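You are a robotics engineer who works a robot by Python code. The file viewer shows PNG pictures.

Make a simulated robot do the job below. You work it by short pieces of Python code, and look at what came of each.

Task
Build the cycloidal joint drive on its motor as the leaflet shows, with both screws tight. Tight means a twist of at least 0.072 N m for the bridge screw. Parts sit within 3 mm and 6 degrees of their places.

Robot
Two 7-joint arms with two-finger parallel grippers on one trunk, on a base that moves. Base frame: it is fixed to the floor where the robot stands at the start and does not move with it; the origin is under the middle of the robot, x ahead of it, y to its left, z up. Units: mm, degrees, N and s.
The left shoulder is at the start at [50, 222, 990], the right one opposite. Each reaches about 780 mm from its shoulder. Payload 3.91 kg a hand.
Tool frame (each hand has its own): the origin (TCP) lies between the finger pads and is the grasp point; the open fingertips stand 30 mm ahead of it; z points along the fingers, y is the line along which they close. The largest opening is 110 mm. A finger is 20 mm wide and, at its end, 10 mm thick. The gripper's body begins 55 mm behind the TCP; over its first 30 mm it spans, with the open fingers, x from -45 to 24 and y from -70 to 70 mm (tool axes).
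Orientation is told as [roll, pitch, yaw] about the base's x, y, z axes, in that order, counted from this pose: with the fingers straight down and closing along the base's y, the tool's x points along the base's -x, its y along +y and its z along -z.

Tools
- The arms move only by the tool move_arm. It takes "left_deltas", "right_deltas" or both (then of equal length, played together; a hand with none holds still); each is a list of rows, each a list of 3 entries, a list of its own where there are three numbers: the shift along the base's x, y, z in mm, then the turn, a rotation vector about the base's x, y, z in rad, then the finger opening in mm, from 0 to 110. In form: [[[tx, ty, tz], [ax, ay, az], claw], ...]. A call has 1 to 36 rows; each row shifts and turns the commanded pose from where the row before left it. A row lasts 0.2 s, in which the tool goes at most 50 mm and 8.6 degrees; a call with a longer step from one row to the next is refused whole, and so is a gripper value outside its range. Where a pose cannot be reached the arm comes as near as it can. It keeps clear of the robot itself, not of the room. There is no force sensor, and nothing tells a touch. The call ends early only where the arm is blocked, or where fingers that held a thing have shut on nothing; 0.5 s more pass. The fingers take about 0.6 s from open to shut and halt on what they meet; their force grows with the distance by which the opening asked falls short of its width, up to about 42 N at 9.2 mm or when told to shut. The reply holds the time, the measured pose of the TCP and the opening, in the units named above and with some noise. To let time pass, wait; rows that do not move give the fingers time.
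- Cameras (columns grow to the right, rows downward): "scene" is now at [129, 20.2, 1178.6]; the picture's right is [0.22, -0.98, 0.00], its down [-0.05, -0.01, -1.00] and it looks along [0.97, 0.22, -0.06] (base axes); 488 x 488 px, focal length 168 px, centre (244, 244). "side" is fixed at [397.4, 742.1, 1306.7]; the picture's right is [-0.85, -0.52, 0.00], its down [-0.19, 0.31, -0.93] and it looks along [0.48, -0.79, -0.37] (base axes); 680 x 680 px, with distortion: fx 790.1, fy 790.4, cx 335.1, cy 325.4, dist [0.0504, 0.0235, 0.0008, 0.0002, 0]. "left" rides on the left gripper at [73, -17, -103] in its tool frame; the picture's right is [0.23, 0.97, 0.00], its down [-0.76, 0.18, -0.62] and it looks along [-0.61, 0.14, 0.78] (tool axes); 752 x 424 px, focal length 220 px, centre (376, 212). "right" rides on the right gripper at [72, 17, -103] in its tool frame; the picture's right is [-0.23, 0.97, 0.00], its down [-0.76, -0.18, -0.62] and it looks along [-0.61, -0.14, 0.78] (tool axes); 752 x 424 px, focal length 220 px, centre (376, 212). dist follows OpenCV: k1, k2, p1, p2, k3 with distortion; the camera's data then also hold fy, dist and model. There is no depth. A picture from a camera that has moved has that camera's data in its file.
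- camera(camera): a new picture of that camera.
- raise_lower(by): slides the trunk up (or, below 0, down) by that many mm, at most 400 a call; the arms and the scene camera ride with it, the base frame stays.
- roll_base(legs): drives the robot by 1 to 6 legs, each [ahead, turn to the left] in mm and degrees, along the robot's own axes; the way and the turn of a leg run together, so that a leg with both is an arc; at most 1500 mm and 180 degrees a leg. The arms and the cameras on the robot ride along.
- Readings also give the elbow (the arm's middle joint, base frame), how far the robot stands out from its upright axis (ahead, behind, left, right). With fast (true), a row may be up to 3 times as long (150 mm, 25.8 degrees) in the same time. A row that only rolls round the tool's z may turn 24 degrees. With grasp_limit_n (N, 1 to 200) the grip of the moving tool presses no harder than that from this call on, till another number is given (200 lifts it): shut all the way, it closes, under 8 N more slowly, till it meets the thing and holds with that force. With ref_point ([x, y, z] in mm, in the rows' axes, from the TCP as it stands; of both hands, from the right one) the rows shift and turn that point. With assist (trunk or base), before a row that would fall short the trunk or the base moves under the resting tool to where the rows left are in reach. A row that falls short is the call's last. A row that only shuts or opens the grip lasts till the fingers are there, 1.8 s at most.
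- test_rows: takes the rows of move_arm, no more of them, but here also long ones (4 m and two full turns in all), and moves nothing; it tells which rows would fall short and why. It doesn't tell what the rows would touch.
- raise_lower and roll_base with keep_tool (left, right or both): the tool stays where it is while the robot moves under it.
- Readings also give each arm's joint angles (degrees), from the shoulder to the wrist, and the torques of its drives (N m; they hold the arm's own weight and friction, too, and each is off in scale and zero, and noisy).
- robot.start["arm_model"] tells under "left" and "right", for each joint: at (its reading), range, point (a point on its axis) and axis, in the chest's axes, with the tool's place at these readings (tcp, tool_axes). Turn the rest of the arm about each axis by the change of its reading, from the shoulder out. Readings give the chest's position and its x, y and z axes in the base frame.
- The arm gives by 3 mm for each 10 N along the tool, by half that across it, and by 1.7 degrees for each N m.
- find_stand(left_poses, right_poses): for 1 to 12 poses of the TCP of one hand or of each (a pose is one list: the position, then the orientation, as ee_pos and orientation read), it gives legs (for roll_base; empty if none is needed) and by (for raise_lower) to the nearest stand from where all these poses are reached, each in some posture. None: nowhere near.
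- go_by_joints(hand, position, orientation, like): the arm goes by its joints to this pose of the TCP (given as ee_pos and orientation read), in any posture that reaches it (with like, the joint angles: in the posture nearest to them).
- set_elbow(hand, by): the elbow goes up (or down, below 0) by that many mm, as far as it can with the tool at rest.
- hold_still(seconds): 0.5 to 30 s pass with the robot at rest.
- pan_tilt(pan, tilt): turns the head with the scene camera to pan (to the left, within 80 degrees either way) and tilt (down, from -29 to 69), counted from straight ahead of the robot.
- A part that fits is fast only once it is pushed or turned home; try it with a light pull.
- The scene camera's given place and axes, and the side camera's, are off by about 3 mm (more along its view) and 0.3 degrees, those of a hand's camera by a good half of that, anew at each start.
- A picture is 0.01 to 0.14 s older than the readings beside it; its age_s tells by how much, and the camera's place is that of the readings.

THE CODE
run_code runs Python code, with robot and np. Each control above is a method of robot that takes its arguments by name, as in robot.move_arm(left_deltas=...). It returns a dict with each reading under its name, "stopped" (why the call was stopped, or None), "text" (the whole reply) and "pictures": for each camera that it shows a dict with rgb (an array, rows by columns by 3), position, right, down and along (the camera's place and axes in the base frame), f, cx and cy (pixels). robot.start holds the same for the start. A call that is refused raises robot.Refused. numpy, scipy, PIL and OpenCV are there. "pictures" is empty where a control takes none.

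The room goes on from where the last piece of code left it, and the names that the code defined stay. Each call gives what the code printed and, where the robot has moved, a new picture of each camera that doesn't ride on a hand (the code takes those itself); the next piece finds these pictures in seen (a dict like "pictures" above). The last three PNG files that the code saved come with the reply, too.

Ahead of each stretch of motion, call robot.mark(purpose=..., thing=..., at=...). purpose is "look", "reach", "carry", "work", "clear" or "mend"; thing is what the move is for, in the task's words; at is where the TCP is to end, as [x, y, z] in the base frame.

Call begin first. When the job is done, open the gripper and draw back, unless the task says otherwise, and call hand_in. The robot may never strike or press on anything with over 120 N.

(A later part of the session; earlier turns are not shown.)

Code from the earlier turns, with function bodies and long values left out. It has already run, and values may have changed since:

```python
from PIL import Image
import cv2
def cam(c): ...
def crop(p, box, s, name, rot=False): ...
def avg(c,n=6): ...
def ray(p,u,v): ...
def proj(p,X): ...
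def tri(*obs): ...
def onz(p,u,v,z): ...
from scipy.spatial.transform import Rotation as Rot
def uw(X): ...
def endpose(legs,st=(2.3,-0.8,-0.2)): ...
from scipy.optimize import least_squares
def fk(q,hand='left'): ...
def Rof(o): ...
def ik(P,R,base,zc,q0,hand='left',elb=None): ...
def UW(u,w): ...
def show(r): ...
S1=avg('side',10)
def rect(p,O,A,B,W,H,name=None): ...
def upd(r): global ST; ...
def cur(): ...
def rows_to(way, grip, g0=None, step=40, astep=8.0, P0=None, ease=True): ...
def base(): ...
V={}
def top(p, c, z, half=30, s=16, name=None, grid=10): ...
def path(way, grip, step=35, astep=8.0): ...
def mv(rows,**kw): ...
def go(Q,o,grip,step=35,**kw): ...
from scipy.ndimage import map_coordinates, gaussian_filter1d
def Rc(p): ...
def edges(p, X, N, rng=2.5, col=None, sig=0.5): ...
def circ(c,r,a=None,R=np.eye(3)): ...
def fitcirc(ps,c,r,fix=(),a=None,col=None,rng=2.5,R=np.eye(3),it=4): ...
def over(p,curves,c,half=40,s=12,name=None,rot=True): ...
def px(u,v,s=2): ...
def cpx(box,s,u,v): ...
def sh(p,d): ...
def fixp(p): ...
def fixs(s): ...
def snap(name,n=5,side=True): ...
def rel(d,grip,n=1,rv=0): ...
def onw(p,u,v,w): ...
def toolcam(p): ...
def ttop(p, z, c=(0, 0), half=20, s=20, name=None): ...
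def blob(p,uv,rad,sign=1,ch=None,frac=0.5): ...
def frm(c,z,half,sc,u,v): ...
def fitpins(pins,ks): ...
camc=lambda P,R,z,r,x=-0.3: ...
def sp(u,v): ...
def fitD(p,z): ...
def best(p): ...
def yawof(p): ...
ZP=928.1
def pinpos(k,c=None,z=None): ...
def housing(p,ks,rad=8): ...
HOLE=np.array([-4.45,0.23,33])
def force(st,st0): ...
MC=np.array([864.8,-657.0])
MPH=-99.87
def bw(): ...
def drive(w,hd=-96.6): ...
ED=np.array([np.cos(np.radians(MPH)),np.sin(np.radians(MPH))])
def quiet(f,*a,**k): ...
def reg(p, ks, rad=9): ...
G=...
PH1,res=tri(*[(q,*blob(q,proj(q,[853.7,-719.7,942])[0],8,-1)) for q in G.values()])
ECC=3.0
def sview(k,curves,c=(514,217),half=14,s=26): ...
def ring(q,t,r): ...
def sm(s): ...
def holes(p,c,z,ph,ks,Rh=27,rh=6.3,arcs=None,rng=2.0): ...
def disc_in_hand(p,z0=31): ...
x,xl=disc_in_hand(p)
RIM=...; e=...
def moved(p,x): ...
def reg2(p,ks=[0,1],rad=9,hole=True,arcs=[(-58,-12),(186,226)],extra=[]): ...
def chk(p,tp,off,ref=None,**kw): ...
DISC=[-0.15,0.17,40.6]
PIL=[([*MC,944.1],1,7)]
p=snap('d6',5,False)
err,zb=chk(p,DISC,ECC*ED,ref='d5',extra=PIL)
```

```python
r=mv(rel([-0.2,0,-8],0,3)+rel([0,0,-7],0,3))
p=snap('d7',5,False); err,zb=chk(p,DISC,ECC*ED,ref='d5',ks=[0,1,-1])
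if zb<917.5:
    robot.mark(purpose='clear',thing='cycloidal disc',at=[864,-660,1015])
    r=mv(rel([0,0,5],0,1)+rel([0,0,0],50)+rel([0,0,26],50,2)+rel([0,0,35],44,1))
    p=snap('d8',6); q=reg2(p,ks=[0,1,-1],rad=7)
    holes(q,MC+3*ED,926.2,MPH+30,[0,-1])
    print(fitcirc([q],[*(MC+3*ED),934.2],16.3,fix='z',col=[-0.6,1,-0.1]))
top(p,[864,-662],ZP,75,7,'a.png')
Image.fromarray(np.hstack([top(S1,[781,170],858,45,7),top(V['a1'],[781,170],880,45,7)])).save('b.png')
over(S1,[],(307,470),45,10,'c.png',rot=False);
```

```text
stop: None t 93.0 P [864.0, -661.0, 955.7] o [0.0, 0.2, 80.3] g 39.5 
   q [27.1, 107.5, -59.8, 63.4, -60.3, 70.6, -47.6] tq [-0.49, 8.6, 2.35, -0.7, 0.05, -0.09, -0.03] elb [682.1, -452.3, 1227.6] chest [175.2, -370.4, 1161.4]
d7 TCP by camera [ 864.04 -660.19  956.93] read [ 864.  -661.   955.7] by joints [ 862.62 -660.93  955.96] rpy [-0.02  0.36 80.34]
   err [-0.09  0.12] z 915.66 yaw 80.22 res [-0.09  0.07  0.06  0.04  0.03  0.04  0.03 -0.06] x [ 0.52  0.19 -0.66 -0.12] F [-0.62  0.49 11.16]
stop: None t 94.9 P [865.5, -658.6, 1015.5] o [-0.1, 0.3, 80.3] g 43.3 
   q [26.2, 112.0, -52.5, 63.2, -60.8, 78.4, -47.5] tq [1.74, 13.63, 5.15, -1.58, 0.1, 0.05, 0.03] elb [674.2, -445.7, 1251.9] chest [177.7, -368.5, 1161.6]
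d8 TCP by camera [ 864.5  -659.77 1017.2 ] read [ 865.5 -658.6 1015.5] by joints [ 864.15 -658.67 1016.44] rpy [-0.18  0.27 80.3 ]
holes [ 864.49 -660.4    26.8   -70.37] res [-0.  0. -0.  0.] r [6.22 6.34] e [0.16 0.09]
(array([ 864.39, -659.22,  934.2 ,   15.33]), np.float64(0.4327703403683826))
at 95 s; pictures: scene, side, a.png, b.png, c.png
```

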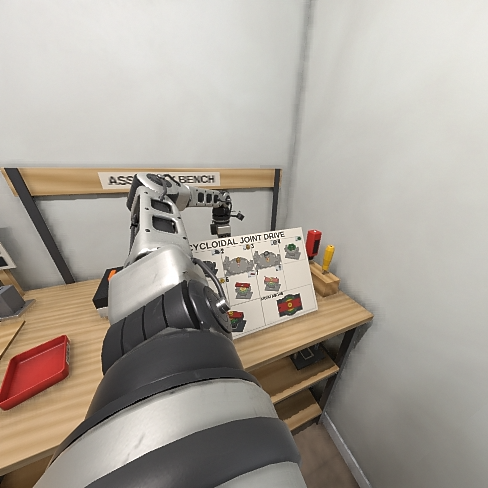

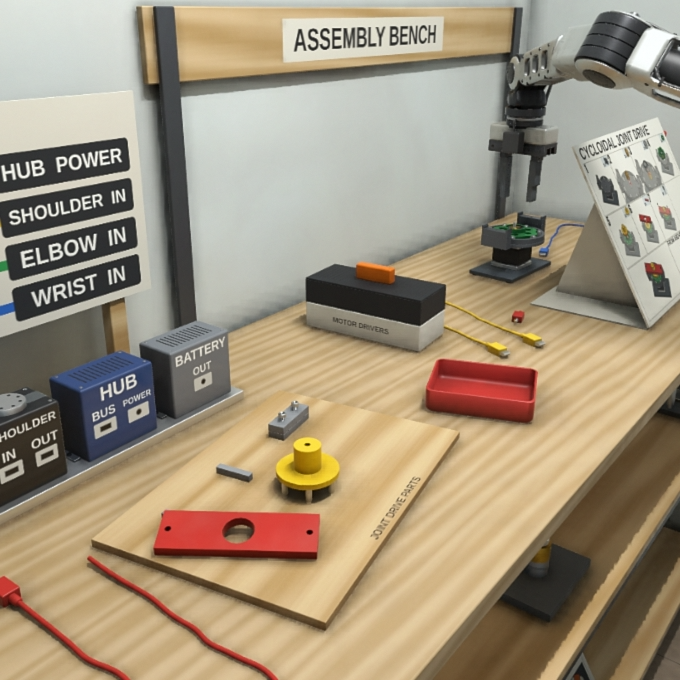

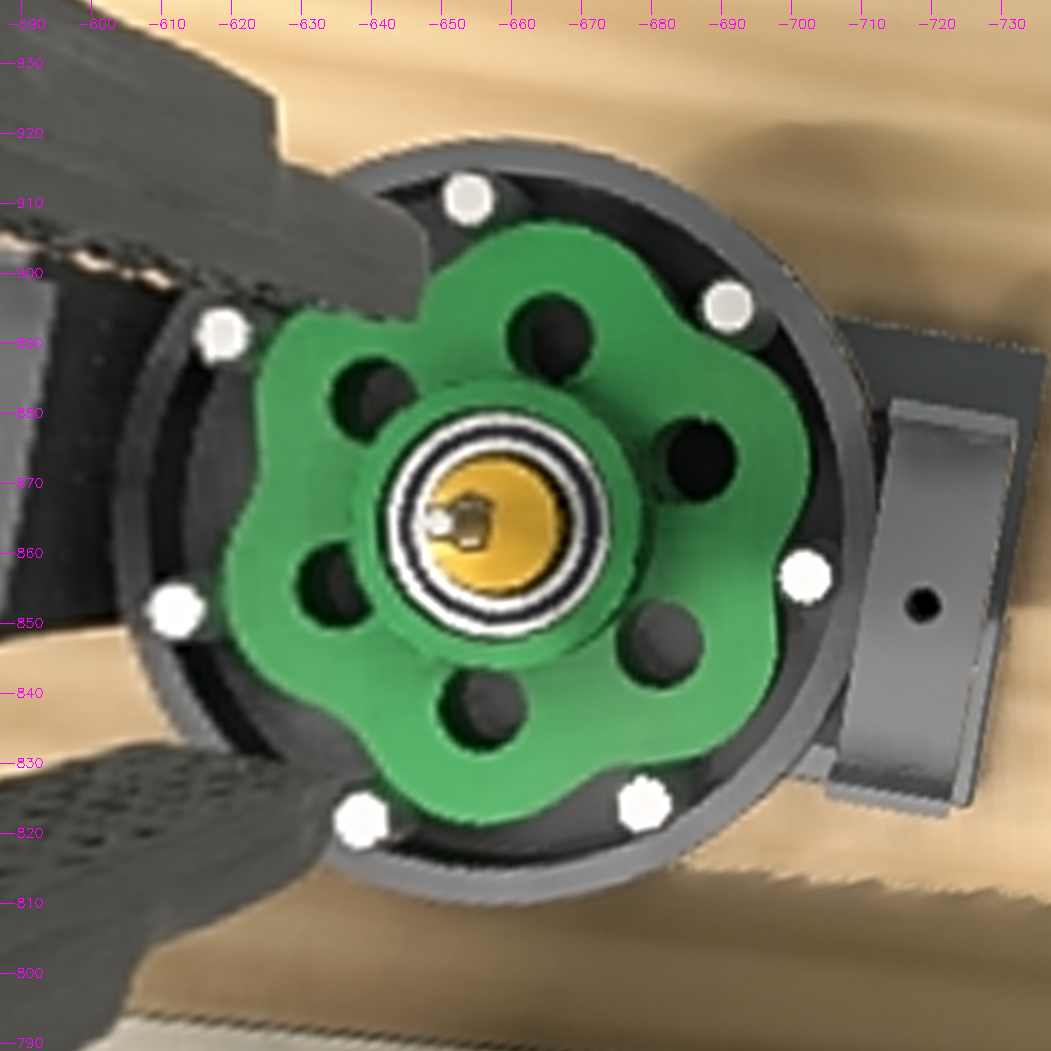

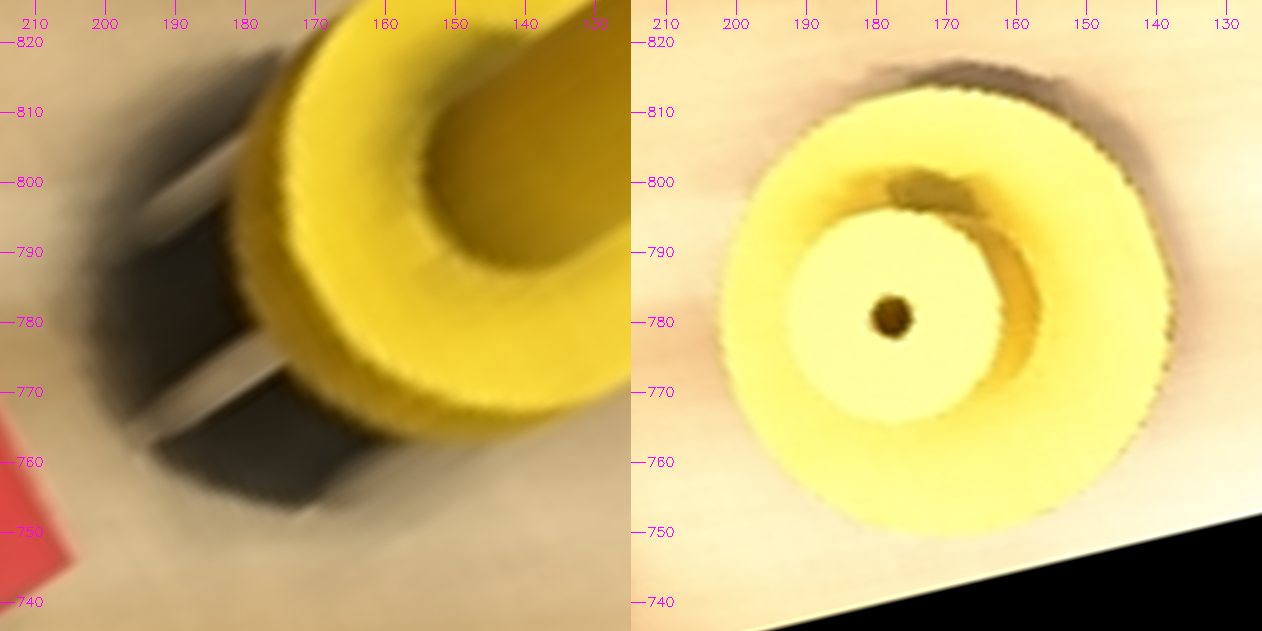

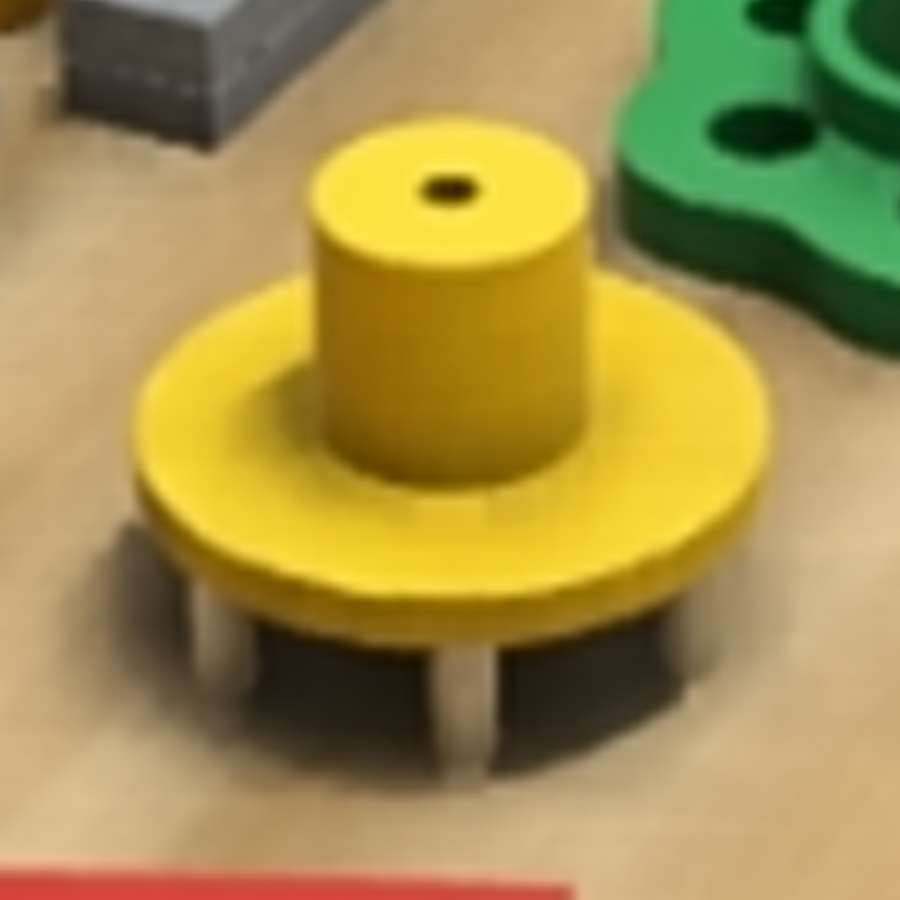

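```python
q=reg2(V['d8'],ks=[0,1,2,3,-1,-2,-3],rad=7); print(q['res'])
DH=holes(q,MC+3*ED,926.2,MPH+30,[0,-1,1,-2],arcs={1:np.arange(-130,130,8),-2:np.arange(50,310,8)})
YC=[-0.3,-0.3,1]
print('hub top',fitcirc([S1,V['a1']],[781.4,170.5,906.4],14,a=np.arange(-150,30,5),col=YC))
FT,e=fitcirc([S1],[781.4,170.5,906.4],2.7,fix='z',col=[1,1,0]);print('hole',FT,e)
print('plate top (side)',fitcirc([S1],[*FT[:2],881],32,fix='xy',a=np.r_[-20:60:4,60:180:4,180:260:4]))
print('plate top (side)',fitcirc([S1],[*FT[:2],881.3],32,fix='z',a=np.r_[-20:60:4,60:180:4,180:260:4]))
print('plate bottom (side)',fitcirc([S1],[*FT[:2],875.5],32,fix='xyr',a=np.r_[60:180:4],col=[-1,-1,1]))
def pinprof(s,c,zs,ang,half=7,R=27):
    P=np.array([c[0]+R*np.cos(np.radians(ang)),c[1]+R*np.sin(np.radians(ang)),0]); v=P-s['position']; n=np.array([v[1],-v[0],0]); n/=np.linalg.norm(n)
    t=np.arange(-half,half+.01,.05); pr=0
    for z in zs:
        uv=proj(s,P+[0,0,z]+t[:,None]*n).astype(np.float32); pr=pr+cv2.remap(s['rgb'].astype(np.float32),uv[:,:1],uv[:,1:],cv2.INTER_CUBIC)[:,0]/len(zs)
    g=np.linalg.norm(gaussian_filter1d(pr,6,axis=0,order=1),axis=1)
    l=t[(t<-1)][g[t<-1].argmax()]; r_=t[t>1][g[t>1].argmax()]
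    k=R*np.array([-np.sin(np.radians(ang)),np.cos(np.radians(ang)),0])@n
    print('pin at',ang,'edges %.2f %.2f'%(l,r_),'-> angle %.2f'%(ang+np.degrees((l+r_)/2/k)))
for a in [125,65,185]:
    pinprof(S1,FT[:2],[863,865,867,869],a)
cur_=[circ([FT[0]+27*np.cos(np.radians(a)),FT[1]+27*np.sin(np.radians(a)),z],3,np.arange(0,360,20))[0] for a in [125.5,65.5,185.5] for z in [859,868]]
over(S1,cur_+[circ([*FT[:2],881.3],32)[0]],(307,480),36,16,'c.png',rot=False);
```

```text
[ 0.01 -0.01 -0.    0.1   0.03  0.02 -0.03  0.06  0.17  0.22  0.04 -0.06 -0.13 -0.3  -0.02 -0.12]
holes [ 864.63 -660.48   26.79  -70.53] res [-0.04  0.03 -0.02 -0.03  0.03  0.01  0.02 -0.01] r [6.22 6.33 6.3  6.3 ] e [0.16 0.09 0.08 0.09]
hub top (array([783.29, 168.13, 904.24,  13.29]), np.float64(0.37102450714669066))
hole [781.31 170.66 906.4    2.71] 0.048787277356218864
plate top (side) (array([781.31, 170.66, 880.05,  31.94]), np.float64(0.1206796551396905))
plate top (side) (array([780.13, 172.31, 881.3 ,  31.83]), np.float64(0.11176753773832175))
plate bottom (side) (array([781.31, 170.66, 874.42,  32.  ]), np.float64(0.135400408645792))
pin at 125 edges -2.95 3.35 -> angle 125.42
pin at 65 edges -3.00 3.00 -> angle 65.00
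pin at 185 edges -1.00 2.35 -> angle 188.17
at 95 s; pictures: c.png
```

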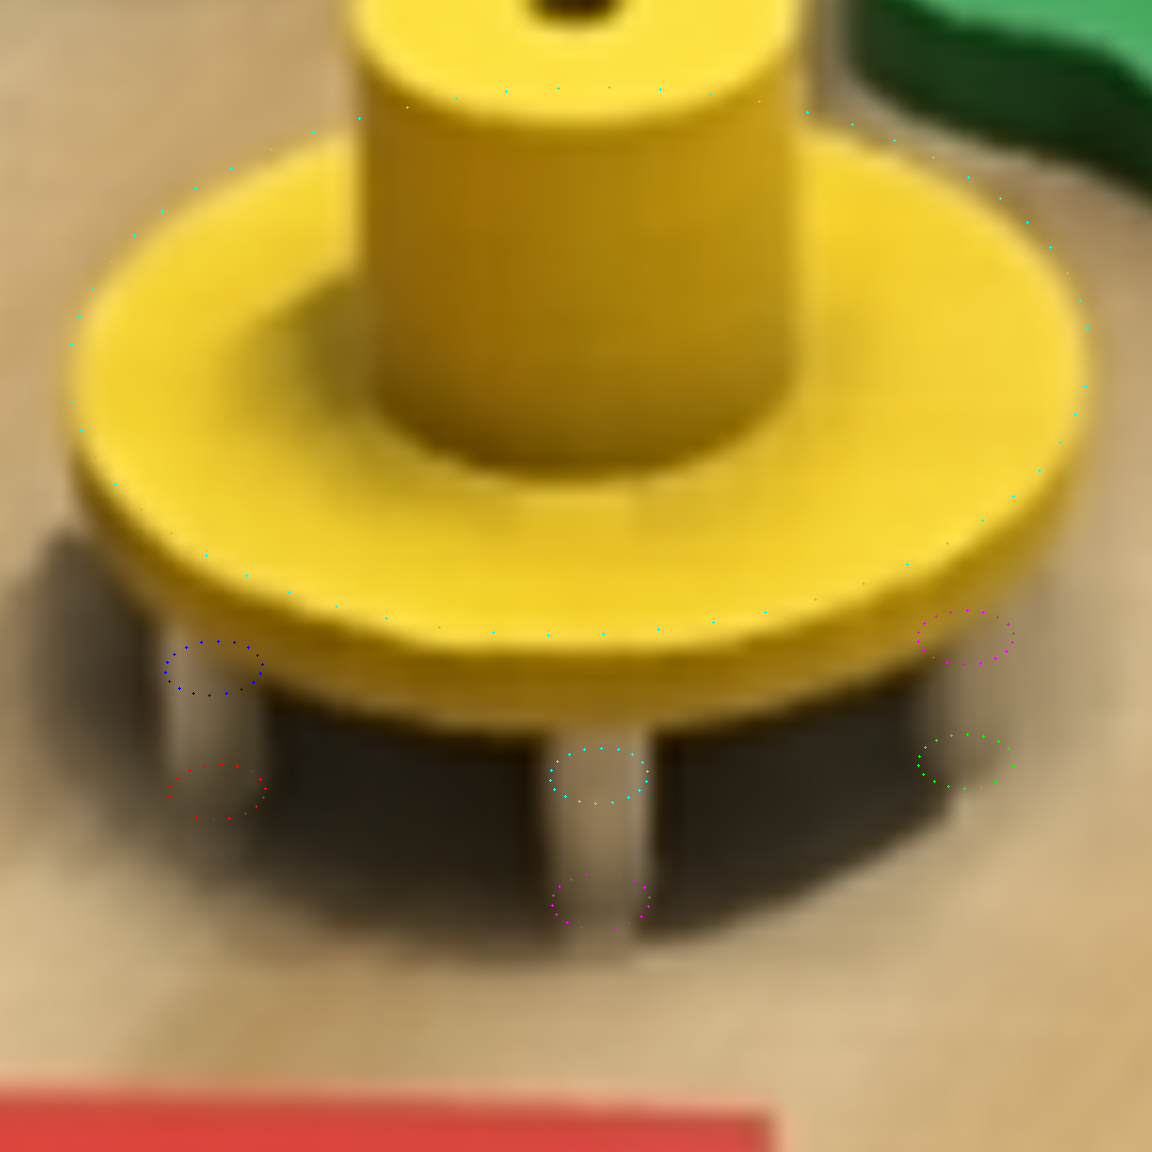

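```python
robot.mark(purpose='reach',thing='output flange',at=[781,170.6,913])
drive(370)
rows=path([([790,160,975],96),([781,170.6,942],96)],42); t=robot.test_rows(left_deltas=rows)['text']; print(t)
if t.startswith('every'):
    r=mv(rows)
    p=snap('f1')
    print(fitcirc([p],[781,170.6,906.3],2.7,fix='z',col=[1,1,0],rng=4))
    top(p,[781,170],880,50,9,'a.png'); over(p['side'],[],(307,450),60,7,'b.png',rot=False);
```

```text
drive None [261.5, 337.4, -96.9] [221.62 364.83] TCP [945.1, 42.7, 1016.3] [-0.1, 0.2, 79.8] g 43.3 elb [760.5, 259.7, 1251.1]
every row is in reach
stop: None t 101.0 P [780.9, 172.8, 941.4] o [-0.2, 0.0, 95.8] g 43.3 
   q [32.5, 139.7, -84.0, 121.9, -64.1, 41.1, -14.5] tq [-2.82, 8.05, 4.25, -1.1, 0.03, 0.22, -0.03] elb [697.4, 350.5, 1343.1] chest [261.3, 338.8, 1161.3]
f1 TCP by camera [781.17 172.71 942.38] read [780.9 172.8 941.4] by joints [781.19 172.09 942.04] rpy [-0.19  0.13 95.77]
(array([780.58, 171.14, 906.3 ,   2.87]), np.float64(0.0742742886678346))
at 101 s; pictures: scene, side, a.png, b.png
```

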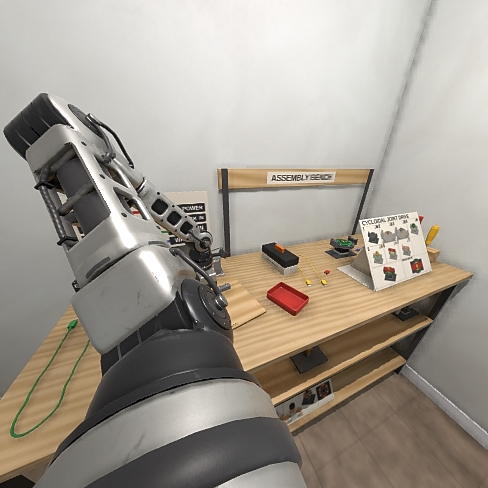

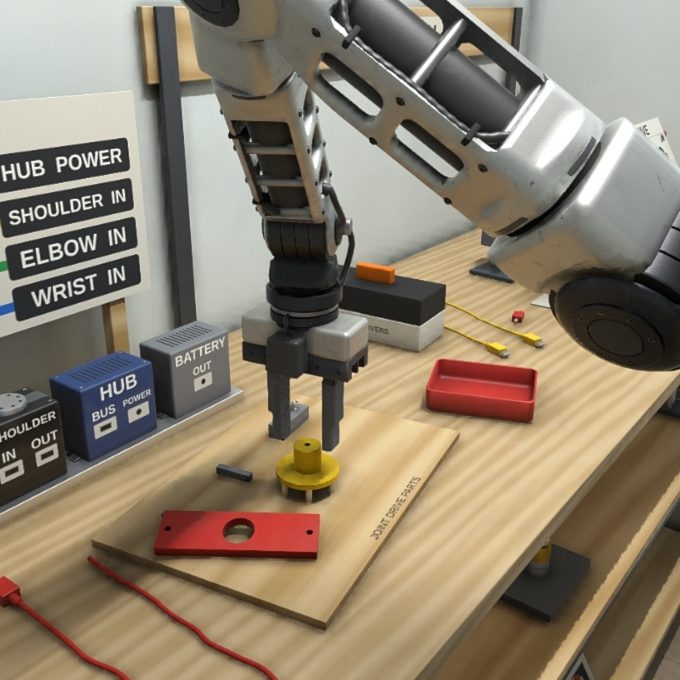

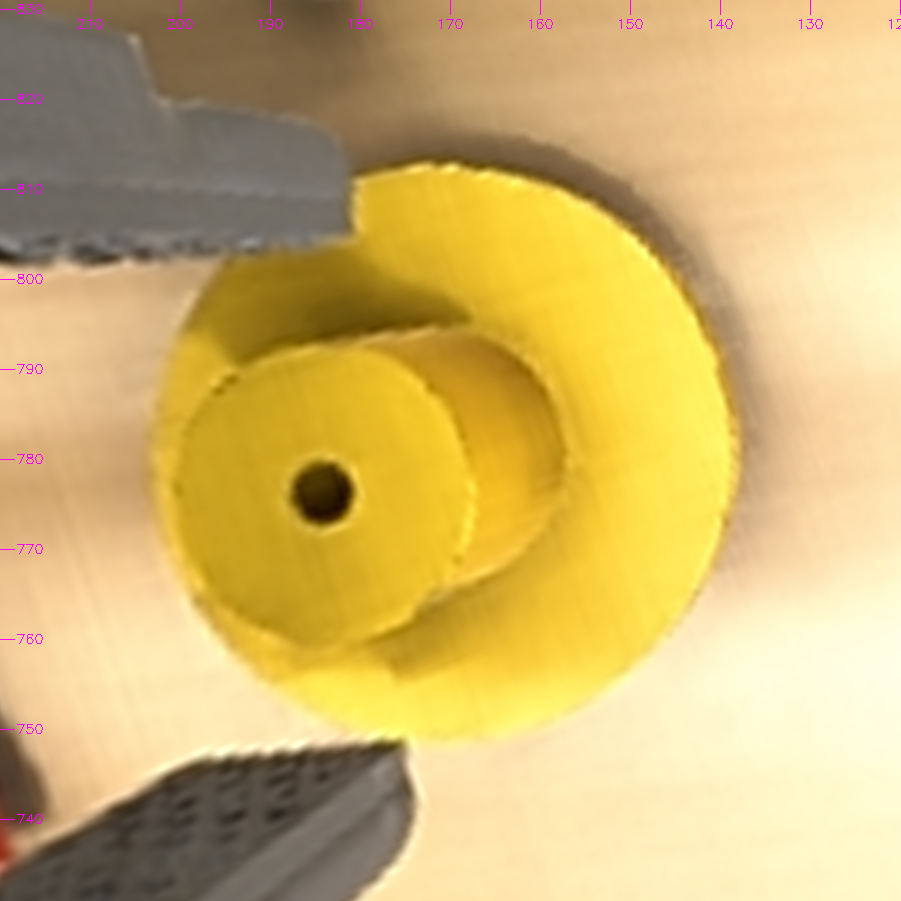

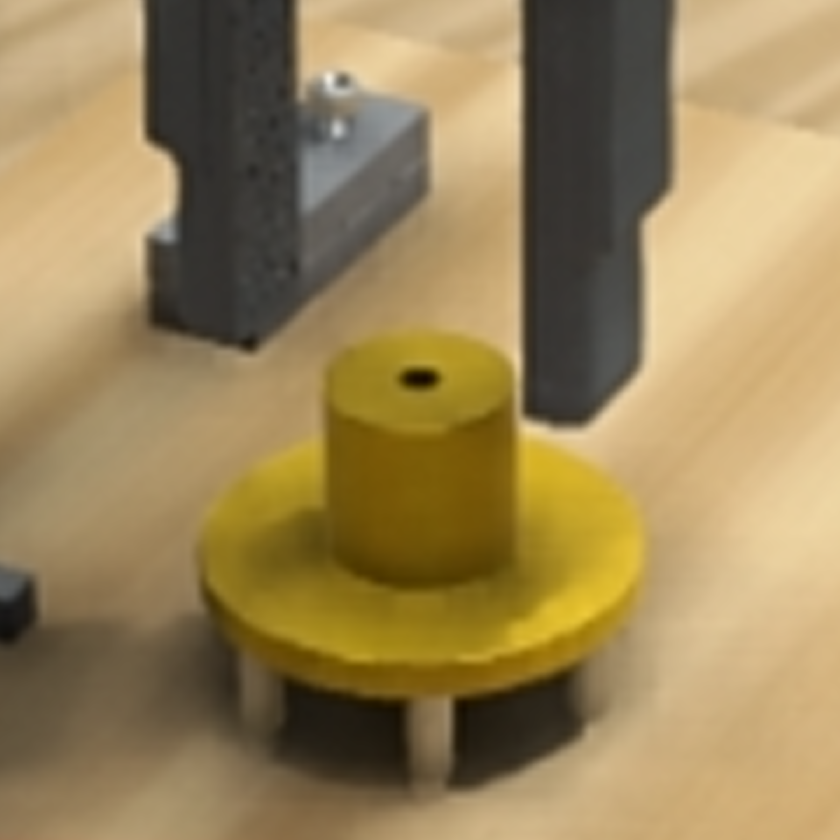

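```python
x,e=fitcirc([p],[780.7,170.6,880.5],32,fix='r',a=np.r_[-175:5:4,70:150:4],col=YC); print(x,e)
d=x[:3]-p['Pc']
r=mv(rel([d[0],d[1],-8],40,1)+rel([0,0,d[2]+33+8],40,2)+rel([0,0,0],40)+rel([0,0,0],0),grasp_limit_n=18)
p=snap('f2',8)
robot.mark(purpose='carry',thing='output flange',at=[864.8,-657,973])
r=mv(rel([0,0,20],0,2))
p2=snap('f3',8)
def flange_in_hand(p):
    t=toolcam(p)
    a,e=fitcirc([t],[0,0,6.7],2.85,fix='z',col=[1,1,0],rng=4)
    b,e2=fitcirc([t],[0,0,33],32,fix='z',a=np.r_[-60:60:3,150:205:3],rng=2)
    c,e3=fitcirc([t],[0,0,6.7],14,fix='z',a=np.r_[-70:70:4,130:230:4],rng=2)
    print('hole',a,e,'plate',b,e2,'hub',c,e3)
for q in (p,p2): flange_in_hand(q)
for q in (V['f1'],p): 
    print(fitcirc([q['side']],[*FT[:2],880.05],32,fix='z',a=np.r_[20:230:4]))
    for a in [125,65]: pinprof(q['side'],FT[:2],[863,865,867,869],a)
x,e=fitcirc([p2['side']],[*FT[:2],900],32,fix='z',a=np.r_[20:230:4]); print(x,e)
for a in [125,65,185]: pinprof(p2['side'],x[:2],np.array([863,865,867,869])+20,a)
Image.fromarray(np.hstack([ttop(p,33,half=50,s=7),ttop(p2,33,half=50,s=7)])).save('a.png'); over(p2['side'],[],(307,450),50,9,'b.png',rot=False);
```

```text
[781.44 169.56 882.47  32.  ] 0.30559376200893523
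stop: None t 103.3 P [782.1, 169.5, 913.8] o [-0.2, 0.0, 95.8] g 26.9 
   q [30.5, 135.1, -86.1, 120.8, -67.3, 36.4, -11.5] tq [-2.04, 8.52, 3.53, -0.88, 0.06, 0.14, -0.08] elb [710.9, 338.5, 1329.8] chest [261.3, 338.8, 1161.3]
f2 TCP by camera [781.5  169.79 913.8 ] read [782.1 169.5 913.8] by joints [781.54 169.41 914.61] rpy [-0.12  0.13 95.8 ]
stop: None t 104.3 P [780.5, 170.0, 935.4] o [-0.1, 0.0, 95.8] g 26.9 
   q [32.8, 138.1, -84.4, 121.7, -65.9, 40.5, -12.7] tq [-2.69, 8.24, 4.02, -1.21, 0.03, 0.11, -0.04] elb [699.4, 345.8, 1336.6] chest [261.3, 338.9, 1161.1]
f3 TCP by camera [781.37 169.72 934.38] read [780.5 170.  935.4] by joints [780.15 168.85 933.87] rpy [-0.1   0.07 95.71]
hole [-0.15 -0.03  6.7   2.85] 0.07616888241258159 plate [-0.34  0.01 33.   31.67] 0.25566025156864153 hub [ 0.12 -0.08  6.7  13.82] 0.24011354805344817
hole [-0.15 -0.04  6.7   2.86] 0.07477373698664151 plate [-0.32  0.05 33.   31.69] 0.2921616127954202 hub [ 0.14 -0.03  6.7  13.83] 0.26547660520802696
(array([781.28, 170.79, 880.05,  32.05]), np.float64(0.23159640785732288))
pin at 125 edges -2.95 3.35 -> angle 125.42
pin at 65 edges -2.95 3.10 -> angle 65.33
(array([782.04, 171.  , 880.05,  31.61]), np.float64(0.30017273328519667))
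pin at 125 edges -3.40 3.00 -> angle 124.58
pin at 65 edges -3.55 2.70 -> angle 63.15
[781.07 170.1  900.    31.69] 0.3667960364216788
pin at 125 edges -2.65 3.35 -> angle 125.74
pin at 65 edges -2.85 1.90 -> angle 62.93
pin at 185 edges -2.95 2.85 -> angle 184.77
at 104 s; pictures: scene, side, a.png, b.png
```

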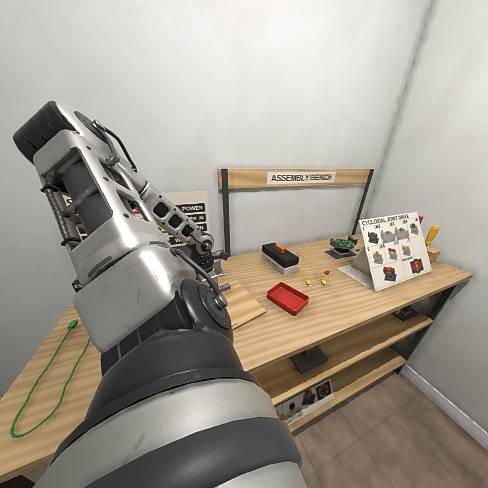

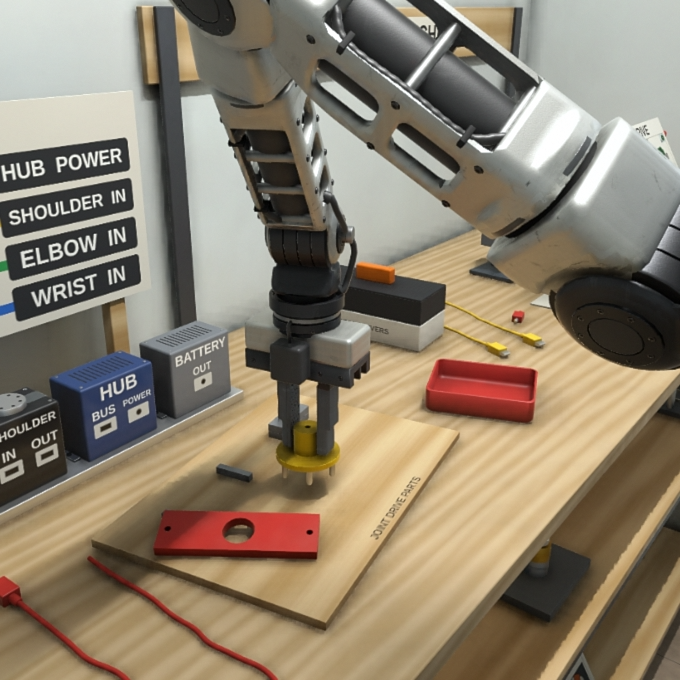

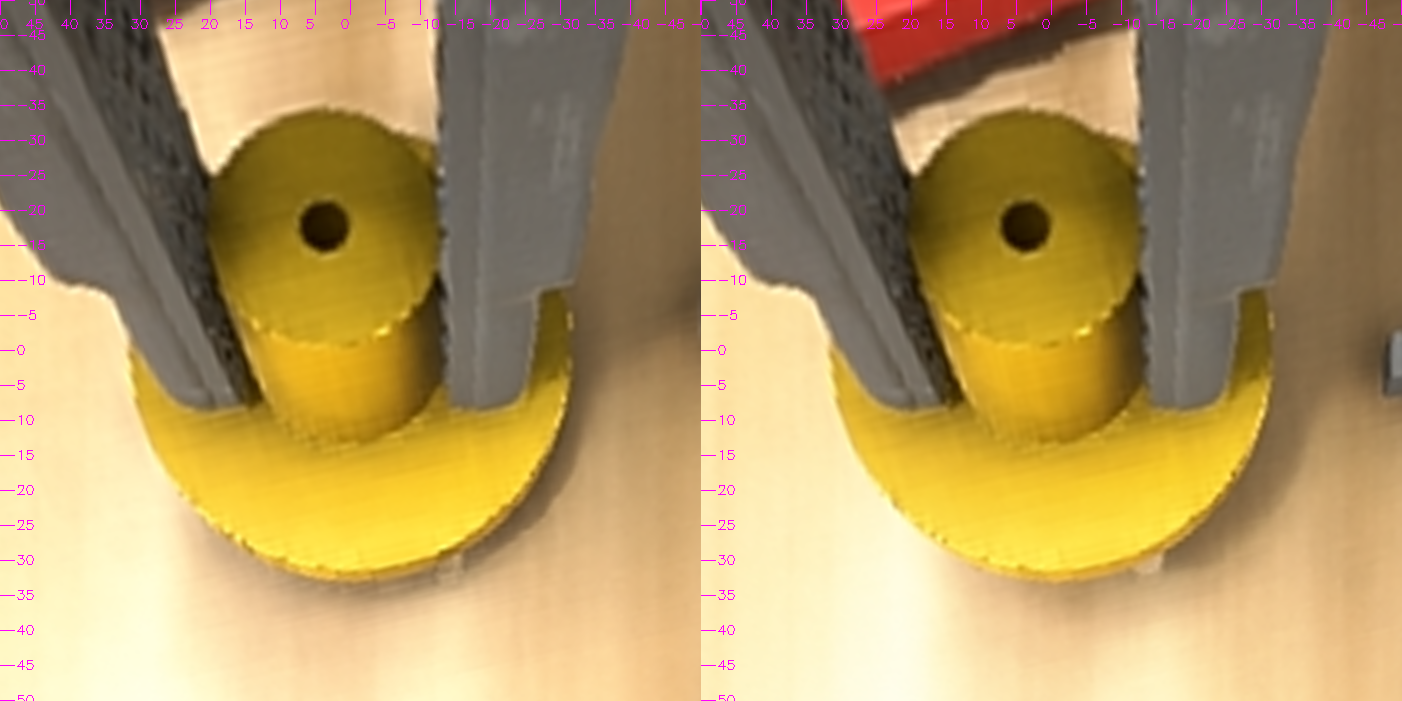

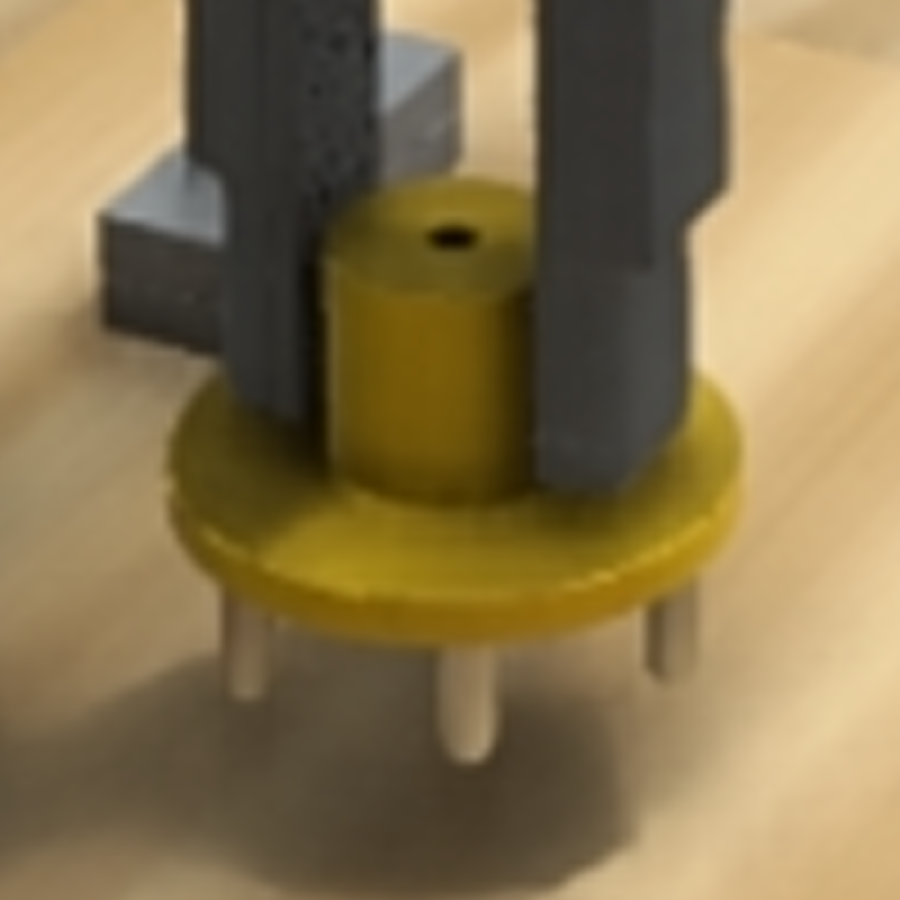

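```python
FL=[-1.0,0.15,40.0]
r=go([*UW(939,bw()[1]-216),1038],79.95,0,step=25)
drive(-344)
r=go([864.8,-658,992],79.95,0,step=12)
p=snap('f4',6); flange_in_hand(p)
top(p,[864,-662],ZP,75,7,'b.png'); over(sm(p['side']),[],(514,215),35,14,'c.png',rot=False);
err,zb=chk(p,FL,0*ED,rad=8,ks=[0,1,-1])
```

```text
stop: None t 106.7 P [949.5, 40.5, 1037.0] o [0.2, 0.1, 80.1] g 26.9 
   q [23.5, 111.5, -46.9, 59.1, -61.5, 82.8, -48.5] tq [1.21, 13.49, 5.19, -1.79, -0.02, 0.13, -0.05] elb [759.8, 255.4, 1256.0] chest [261.2, 339.0, 1161.1]
drive None [179.2, -369.4, -96.6] [ 219.87 -346.74] TCP [868.8, -660.5, 1037.5] [0.2, 0.1, 80.5] g 26.9 elb [674.7, -449.2, 1252.7]
stop: None t 112.1 P [864.0, -659.2, 992.0] o [0.3, 0.1, 80.1] g 26.9 
   q [25.8, 110.1, -54.9, 62.8, -60.2, 75.6, -48.0] tq [1.59, 13.51, 5.42, -2.01, 0.0, 0.14, -0.03] elb [681.5, -445.5, 1245.1] chest [176.5, -368.7, 1160.2]
f4 TCP by camera [ 863.99 -658.8   992.72] read [ 864.  -659.2  992. ] by joints [ 863.56 -660.6   990.67] rpy [ 0.29  0.21 79.98]
hole [-0.14 -0.02  6.7   2.83] 0.07295700904415332 plate [ 0.33 -0.73 33.   32.23] 0.46262315618657907 hub [-0.22 -0.14  6.7  13.83] 0.28121010246942774
   err [0.1  0.84] z 951.86 yaw 80.04 res [-0.09  0.1   0.09  0.04 -0.12 -0.    0.05 -0.04] x [ 0.91  0.06 -0.85  0.06] F None
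at 112 s; pictures: scene, side, b.png, c.png
```

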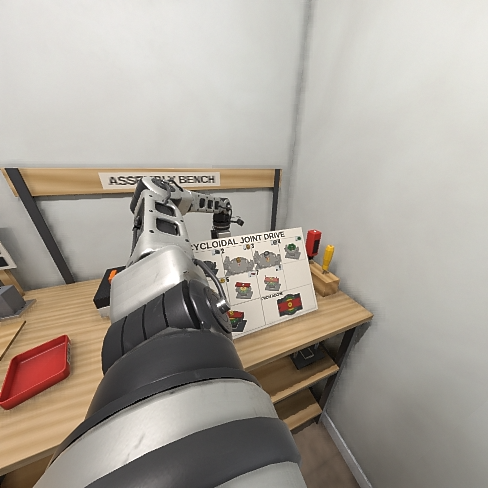

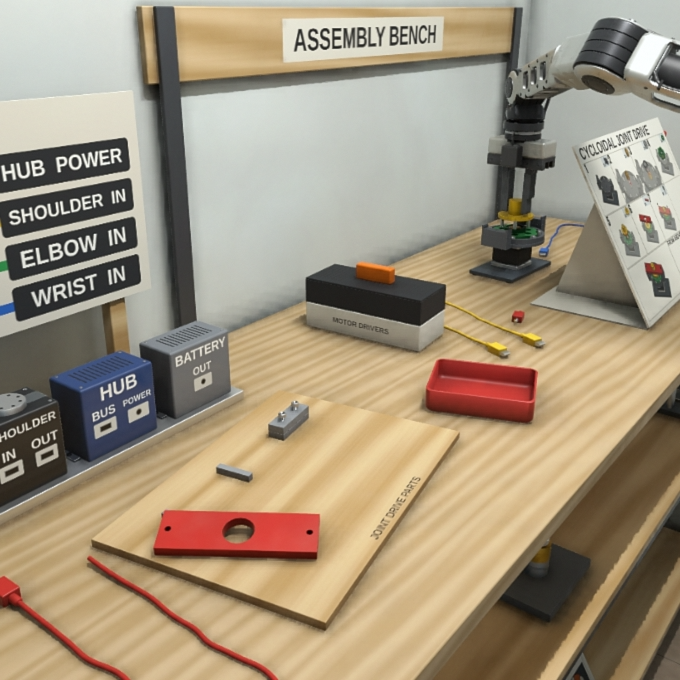

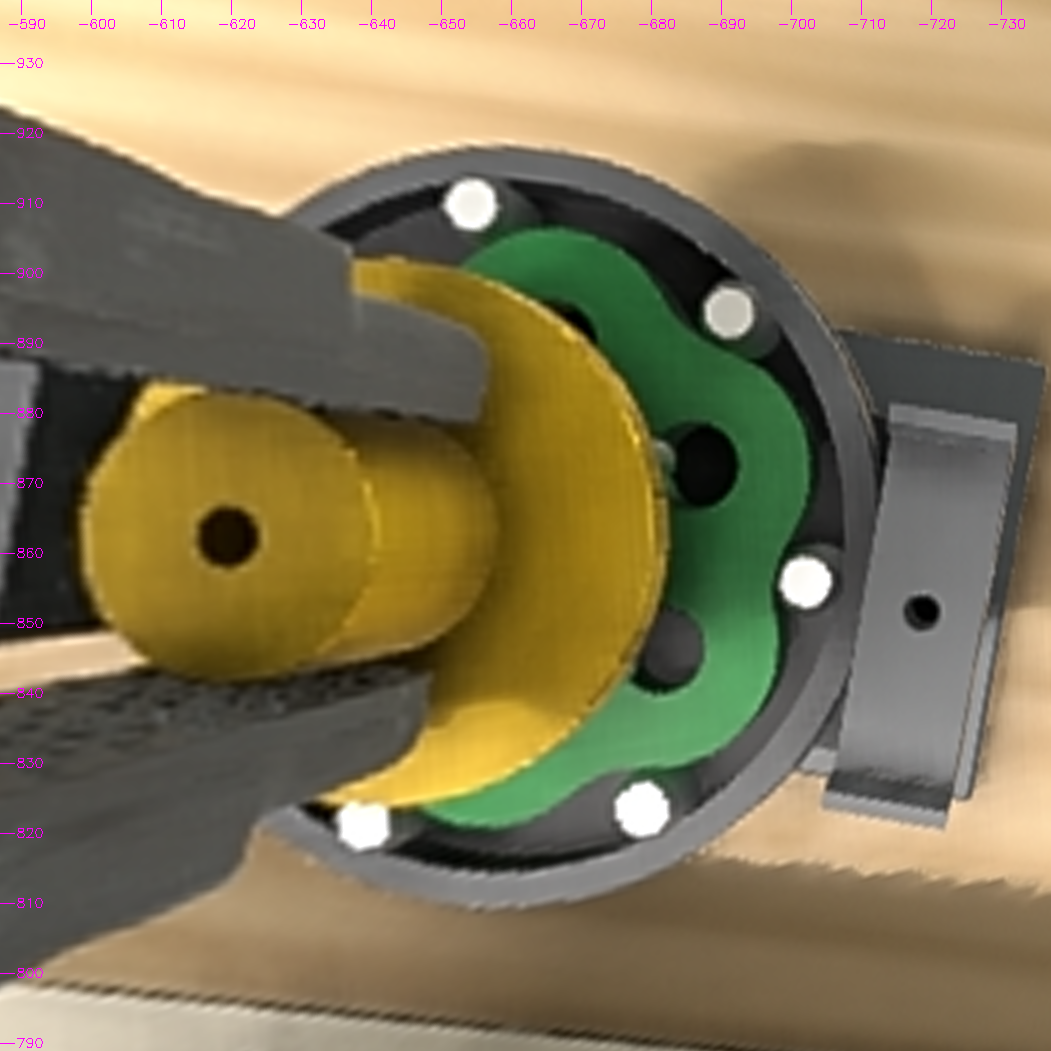

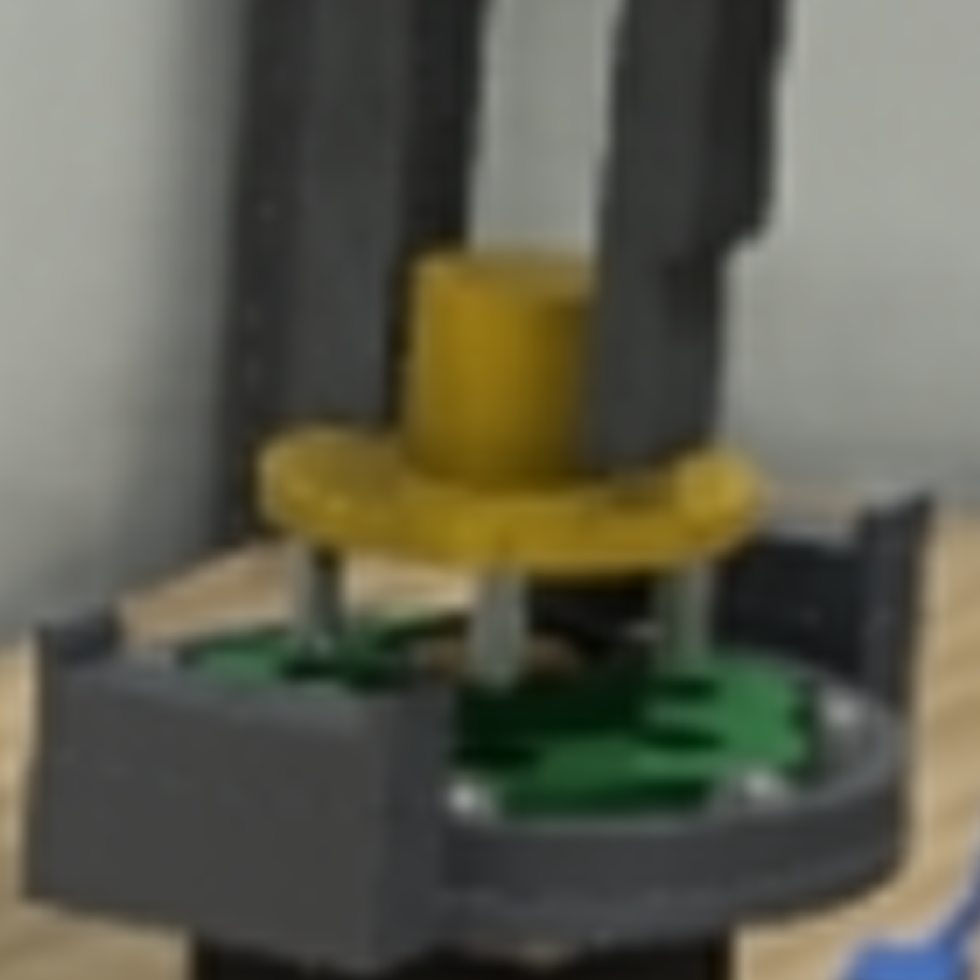

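```python
r=mv(rel([err[0],err[1],-5.5],0,2))
p=snap('f5',6); err,zb=chk(p,FL,0*ED,rad=8,ks=[0,1,2,-1])
q=reg2(p,rad=8,ks=[0,1,2,-1])
over(sm(p['side']),[ring(q,[-1,.15,8],14),ring(q,[-1,.15,34.2],32),ring(q,[-1,.15,40],32)],(514,215),25,20,'c.png',rot=False);
```

```text
stop: None t 112.8 P [865.4, -657.3, 987.4] o [0.3, 0.0, 80.0] g 26.9 
   q [26.0, 109.8, -56.0, 62.8, -60.0, 74.8, -48.3] tq [1.9, 13.29, 5.01, -1.6, 0.08, 0.06, -0.06] elb [680.8, -447.3, 1244.6] chest [176.5, -368.7, 1160.2]
f5 TCP by camera [ 866.57 -657.44  987.73] read [ 865.4 -657.3  987.4] by joints [ 864.47 -658.66  984.52] rpy [ 0.26  0.12 80.06]
   err [-0.72 -0.56] z 945.95 yaw 80.08 res [-0.09  0.08  0.03  0.06 -0.02  0.04  0.06 -0.1   0.15 -0.07] x [-0.89  0.04 -1.78  0.02] F None
at 113 s; pictures: scene, side, c.png
```

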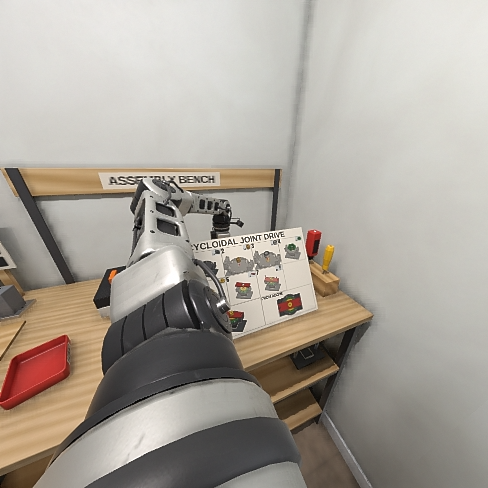

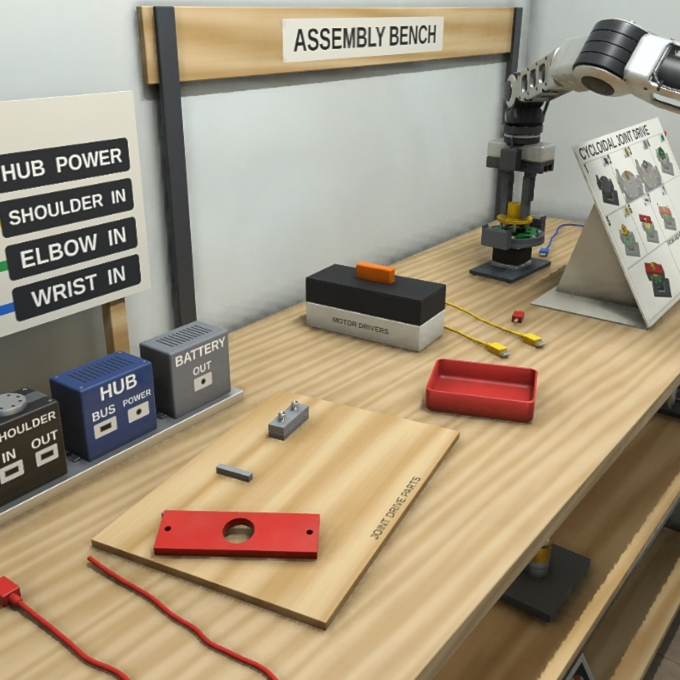

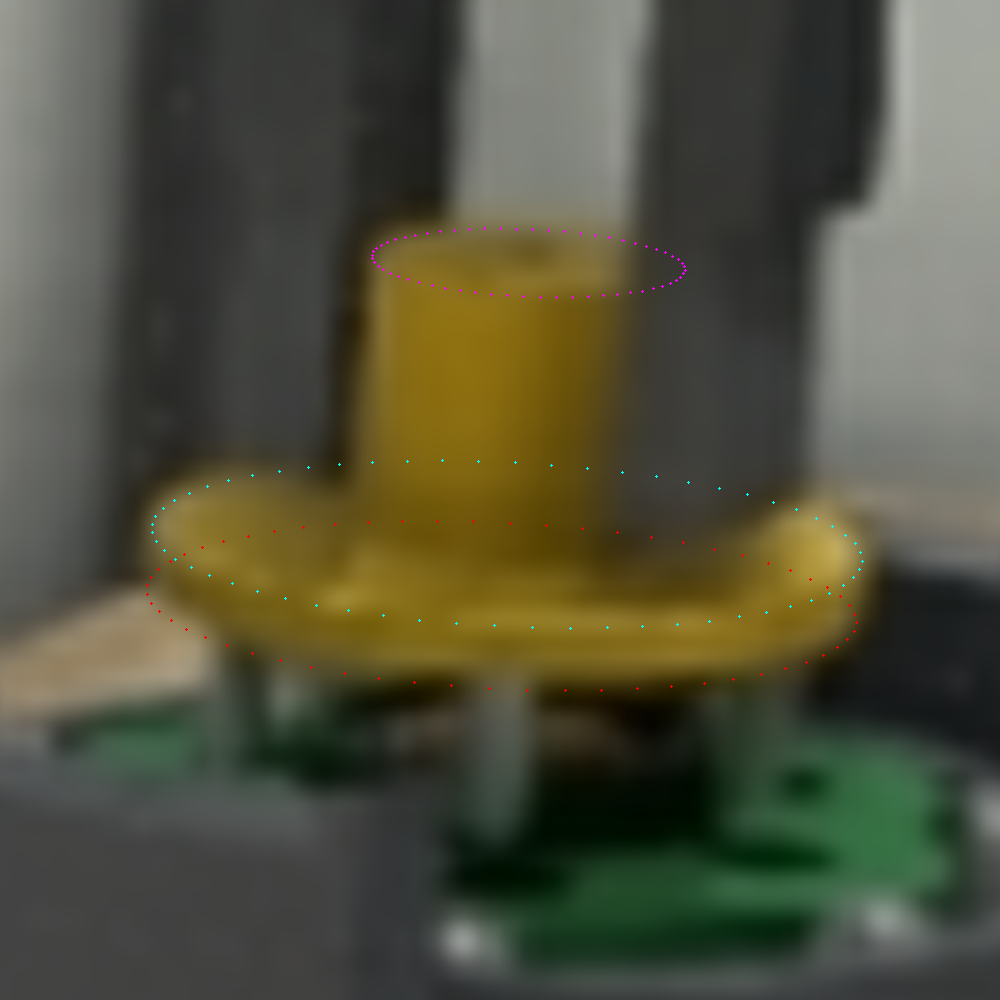

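```python
FL=[-0.75,0.1,39.6]
robot.mark(purpose='work',thing='output flange',at=[864.7,-657.7,973])
r=mv(rel([-0.55,-0.25,-1],0,1))
p=snap('f6',5,False); err,zb=chk(p,FL,0*ED,rad=8,ks=[0,1,2,-1],ref='f5')
if np.linalg.norm(err)<0.9:
    r=mv(rel([.6*err[0],.6*err[1],-0.5],0,1)+rel([0,0,-5.5],0,4)); print('cmd',zb-6)
    p=snap('f7',5,False); err,zb=chk(p,FL,0*ED,rad=8,ks=[0,1,2,-1],ref='f5'); flange_in_hand(p)
```

```text
stop: None t 113.3 P [864.0, -658.9, 984.5] o [0.2, 0.0, 80.1] g 26.9 
   q [26.0, 109.8, -56.1, 63.3, -60.0, 74.4, -47.9] tq [1.81, 14.04, 5.02, -1.83, 0.14, 0.09, -0.03] elb [680.8, -447.3, 1244.6] chest [176.5, -368.7, 1160.2]
f6 TCP by camera [ 864.86 -658.13  985.05] read [ 864.  -658.9  984.5] by joints [ 862.75 -659.94  982.86] rpy [ 0.1   0.07 80.06]
   err [0.71 0.28] z 944.66 yaw 80.03 res [-0.05 -0.03  0.05  0.03  0.07 -0.01  0.14  0.15 -0.03 -0.06] x [-0.72  0.13 -0.79 -0.03] F [ 0.19 -0.15 -1.12]
stop: None t 114.6 P [864.7, -657.9, 978.1] o [0.3, 0.0, 80.1] g 26.9 
   q [26.0, 109.4, -56.8, 63.2, -59.9, 73.7, -48.0] tq [1.48, 13.33, 5.02, -1.9, 0.05, 0.1, -0.05] elb [677.0, -447.5, 1242.4] chest [176.6, -368.7, 1160.2]
cmd 938.6630939606259
f7 TCP by camera [ 864.9  -658.62  978.99] read [ 864.7 -657.9  978.1] by joints [ 863.47 -659.36  977.3 ] rpy [ 0.25  0.15 80.12]
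   err [0.26 0.29] z 938.86 yaw 80.04 res [-0.05 -0.08  0.11  0.1   0.01  0.07  0.06  0.13  0.03 -0.13] x [-0.2   0.65 -0.53 -0.08] F [-0.11 -0.3  -0.21]
hole [-0.14 -0.02  6.7   2.83] 0.08235463366187723 plate [-0.98 -0.18 33.   32.36] 0.44206862894983395 hub [-0.24 -0.21  6.7  13.76] 0.2855557459589981
at 115 s; pictures: scene, side
```

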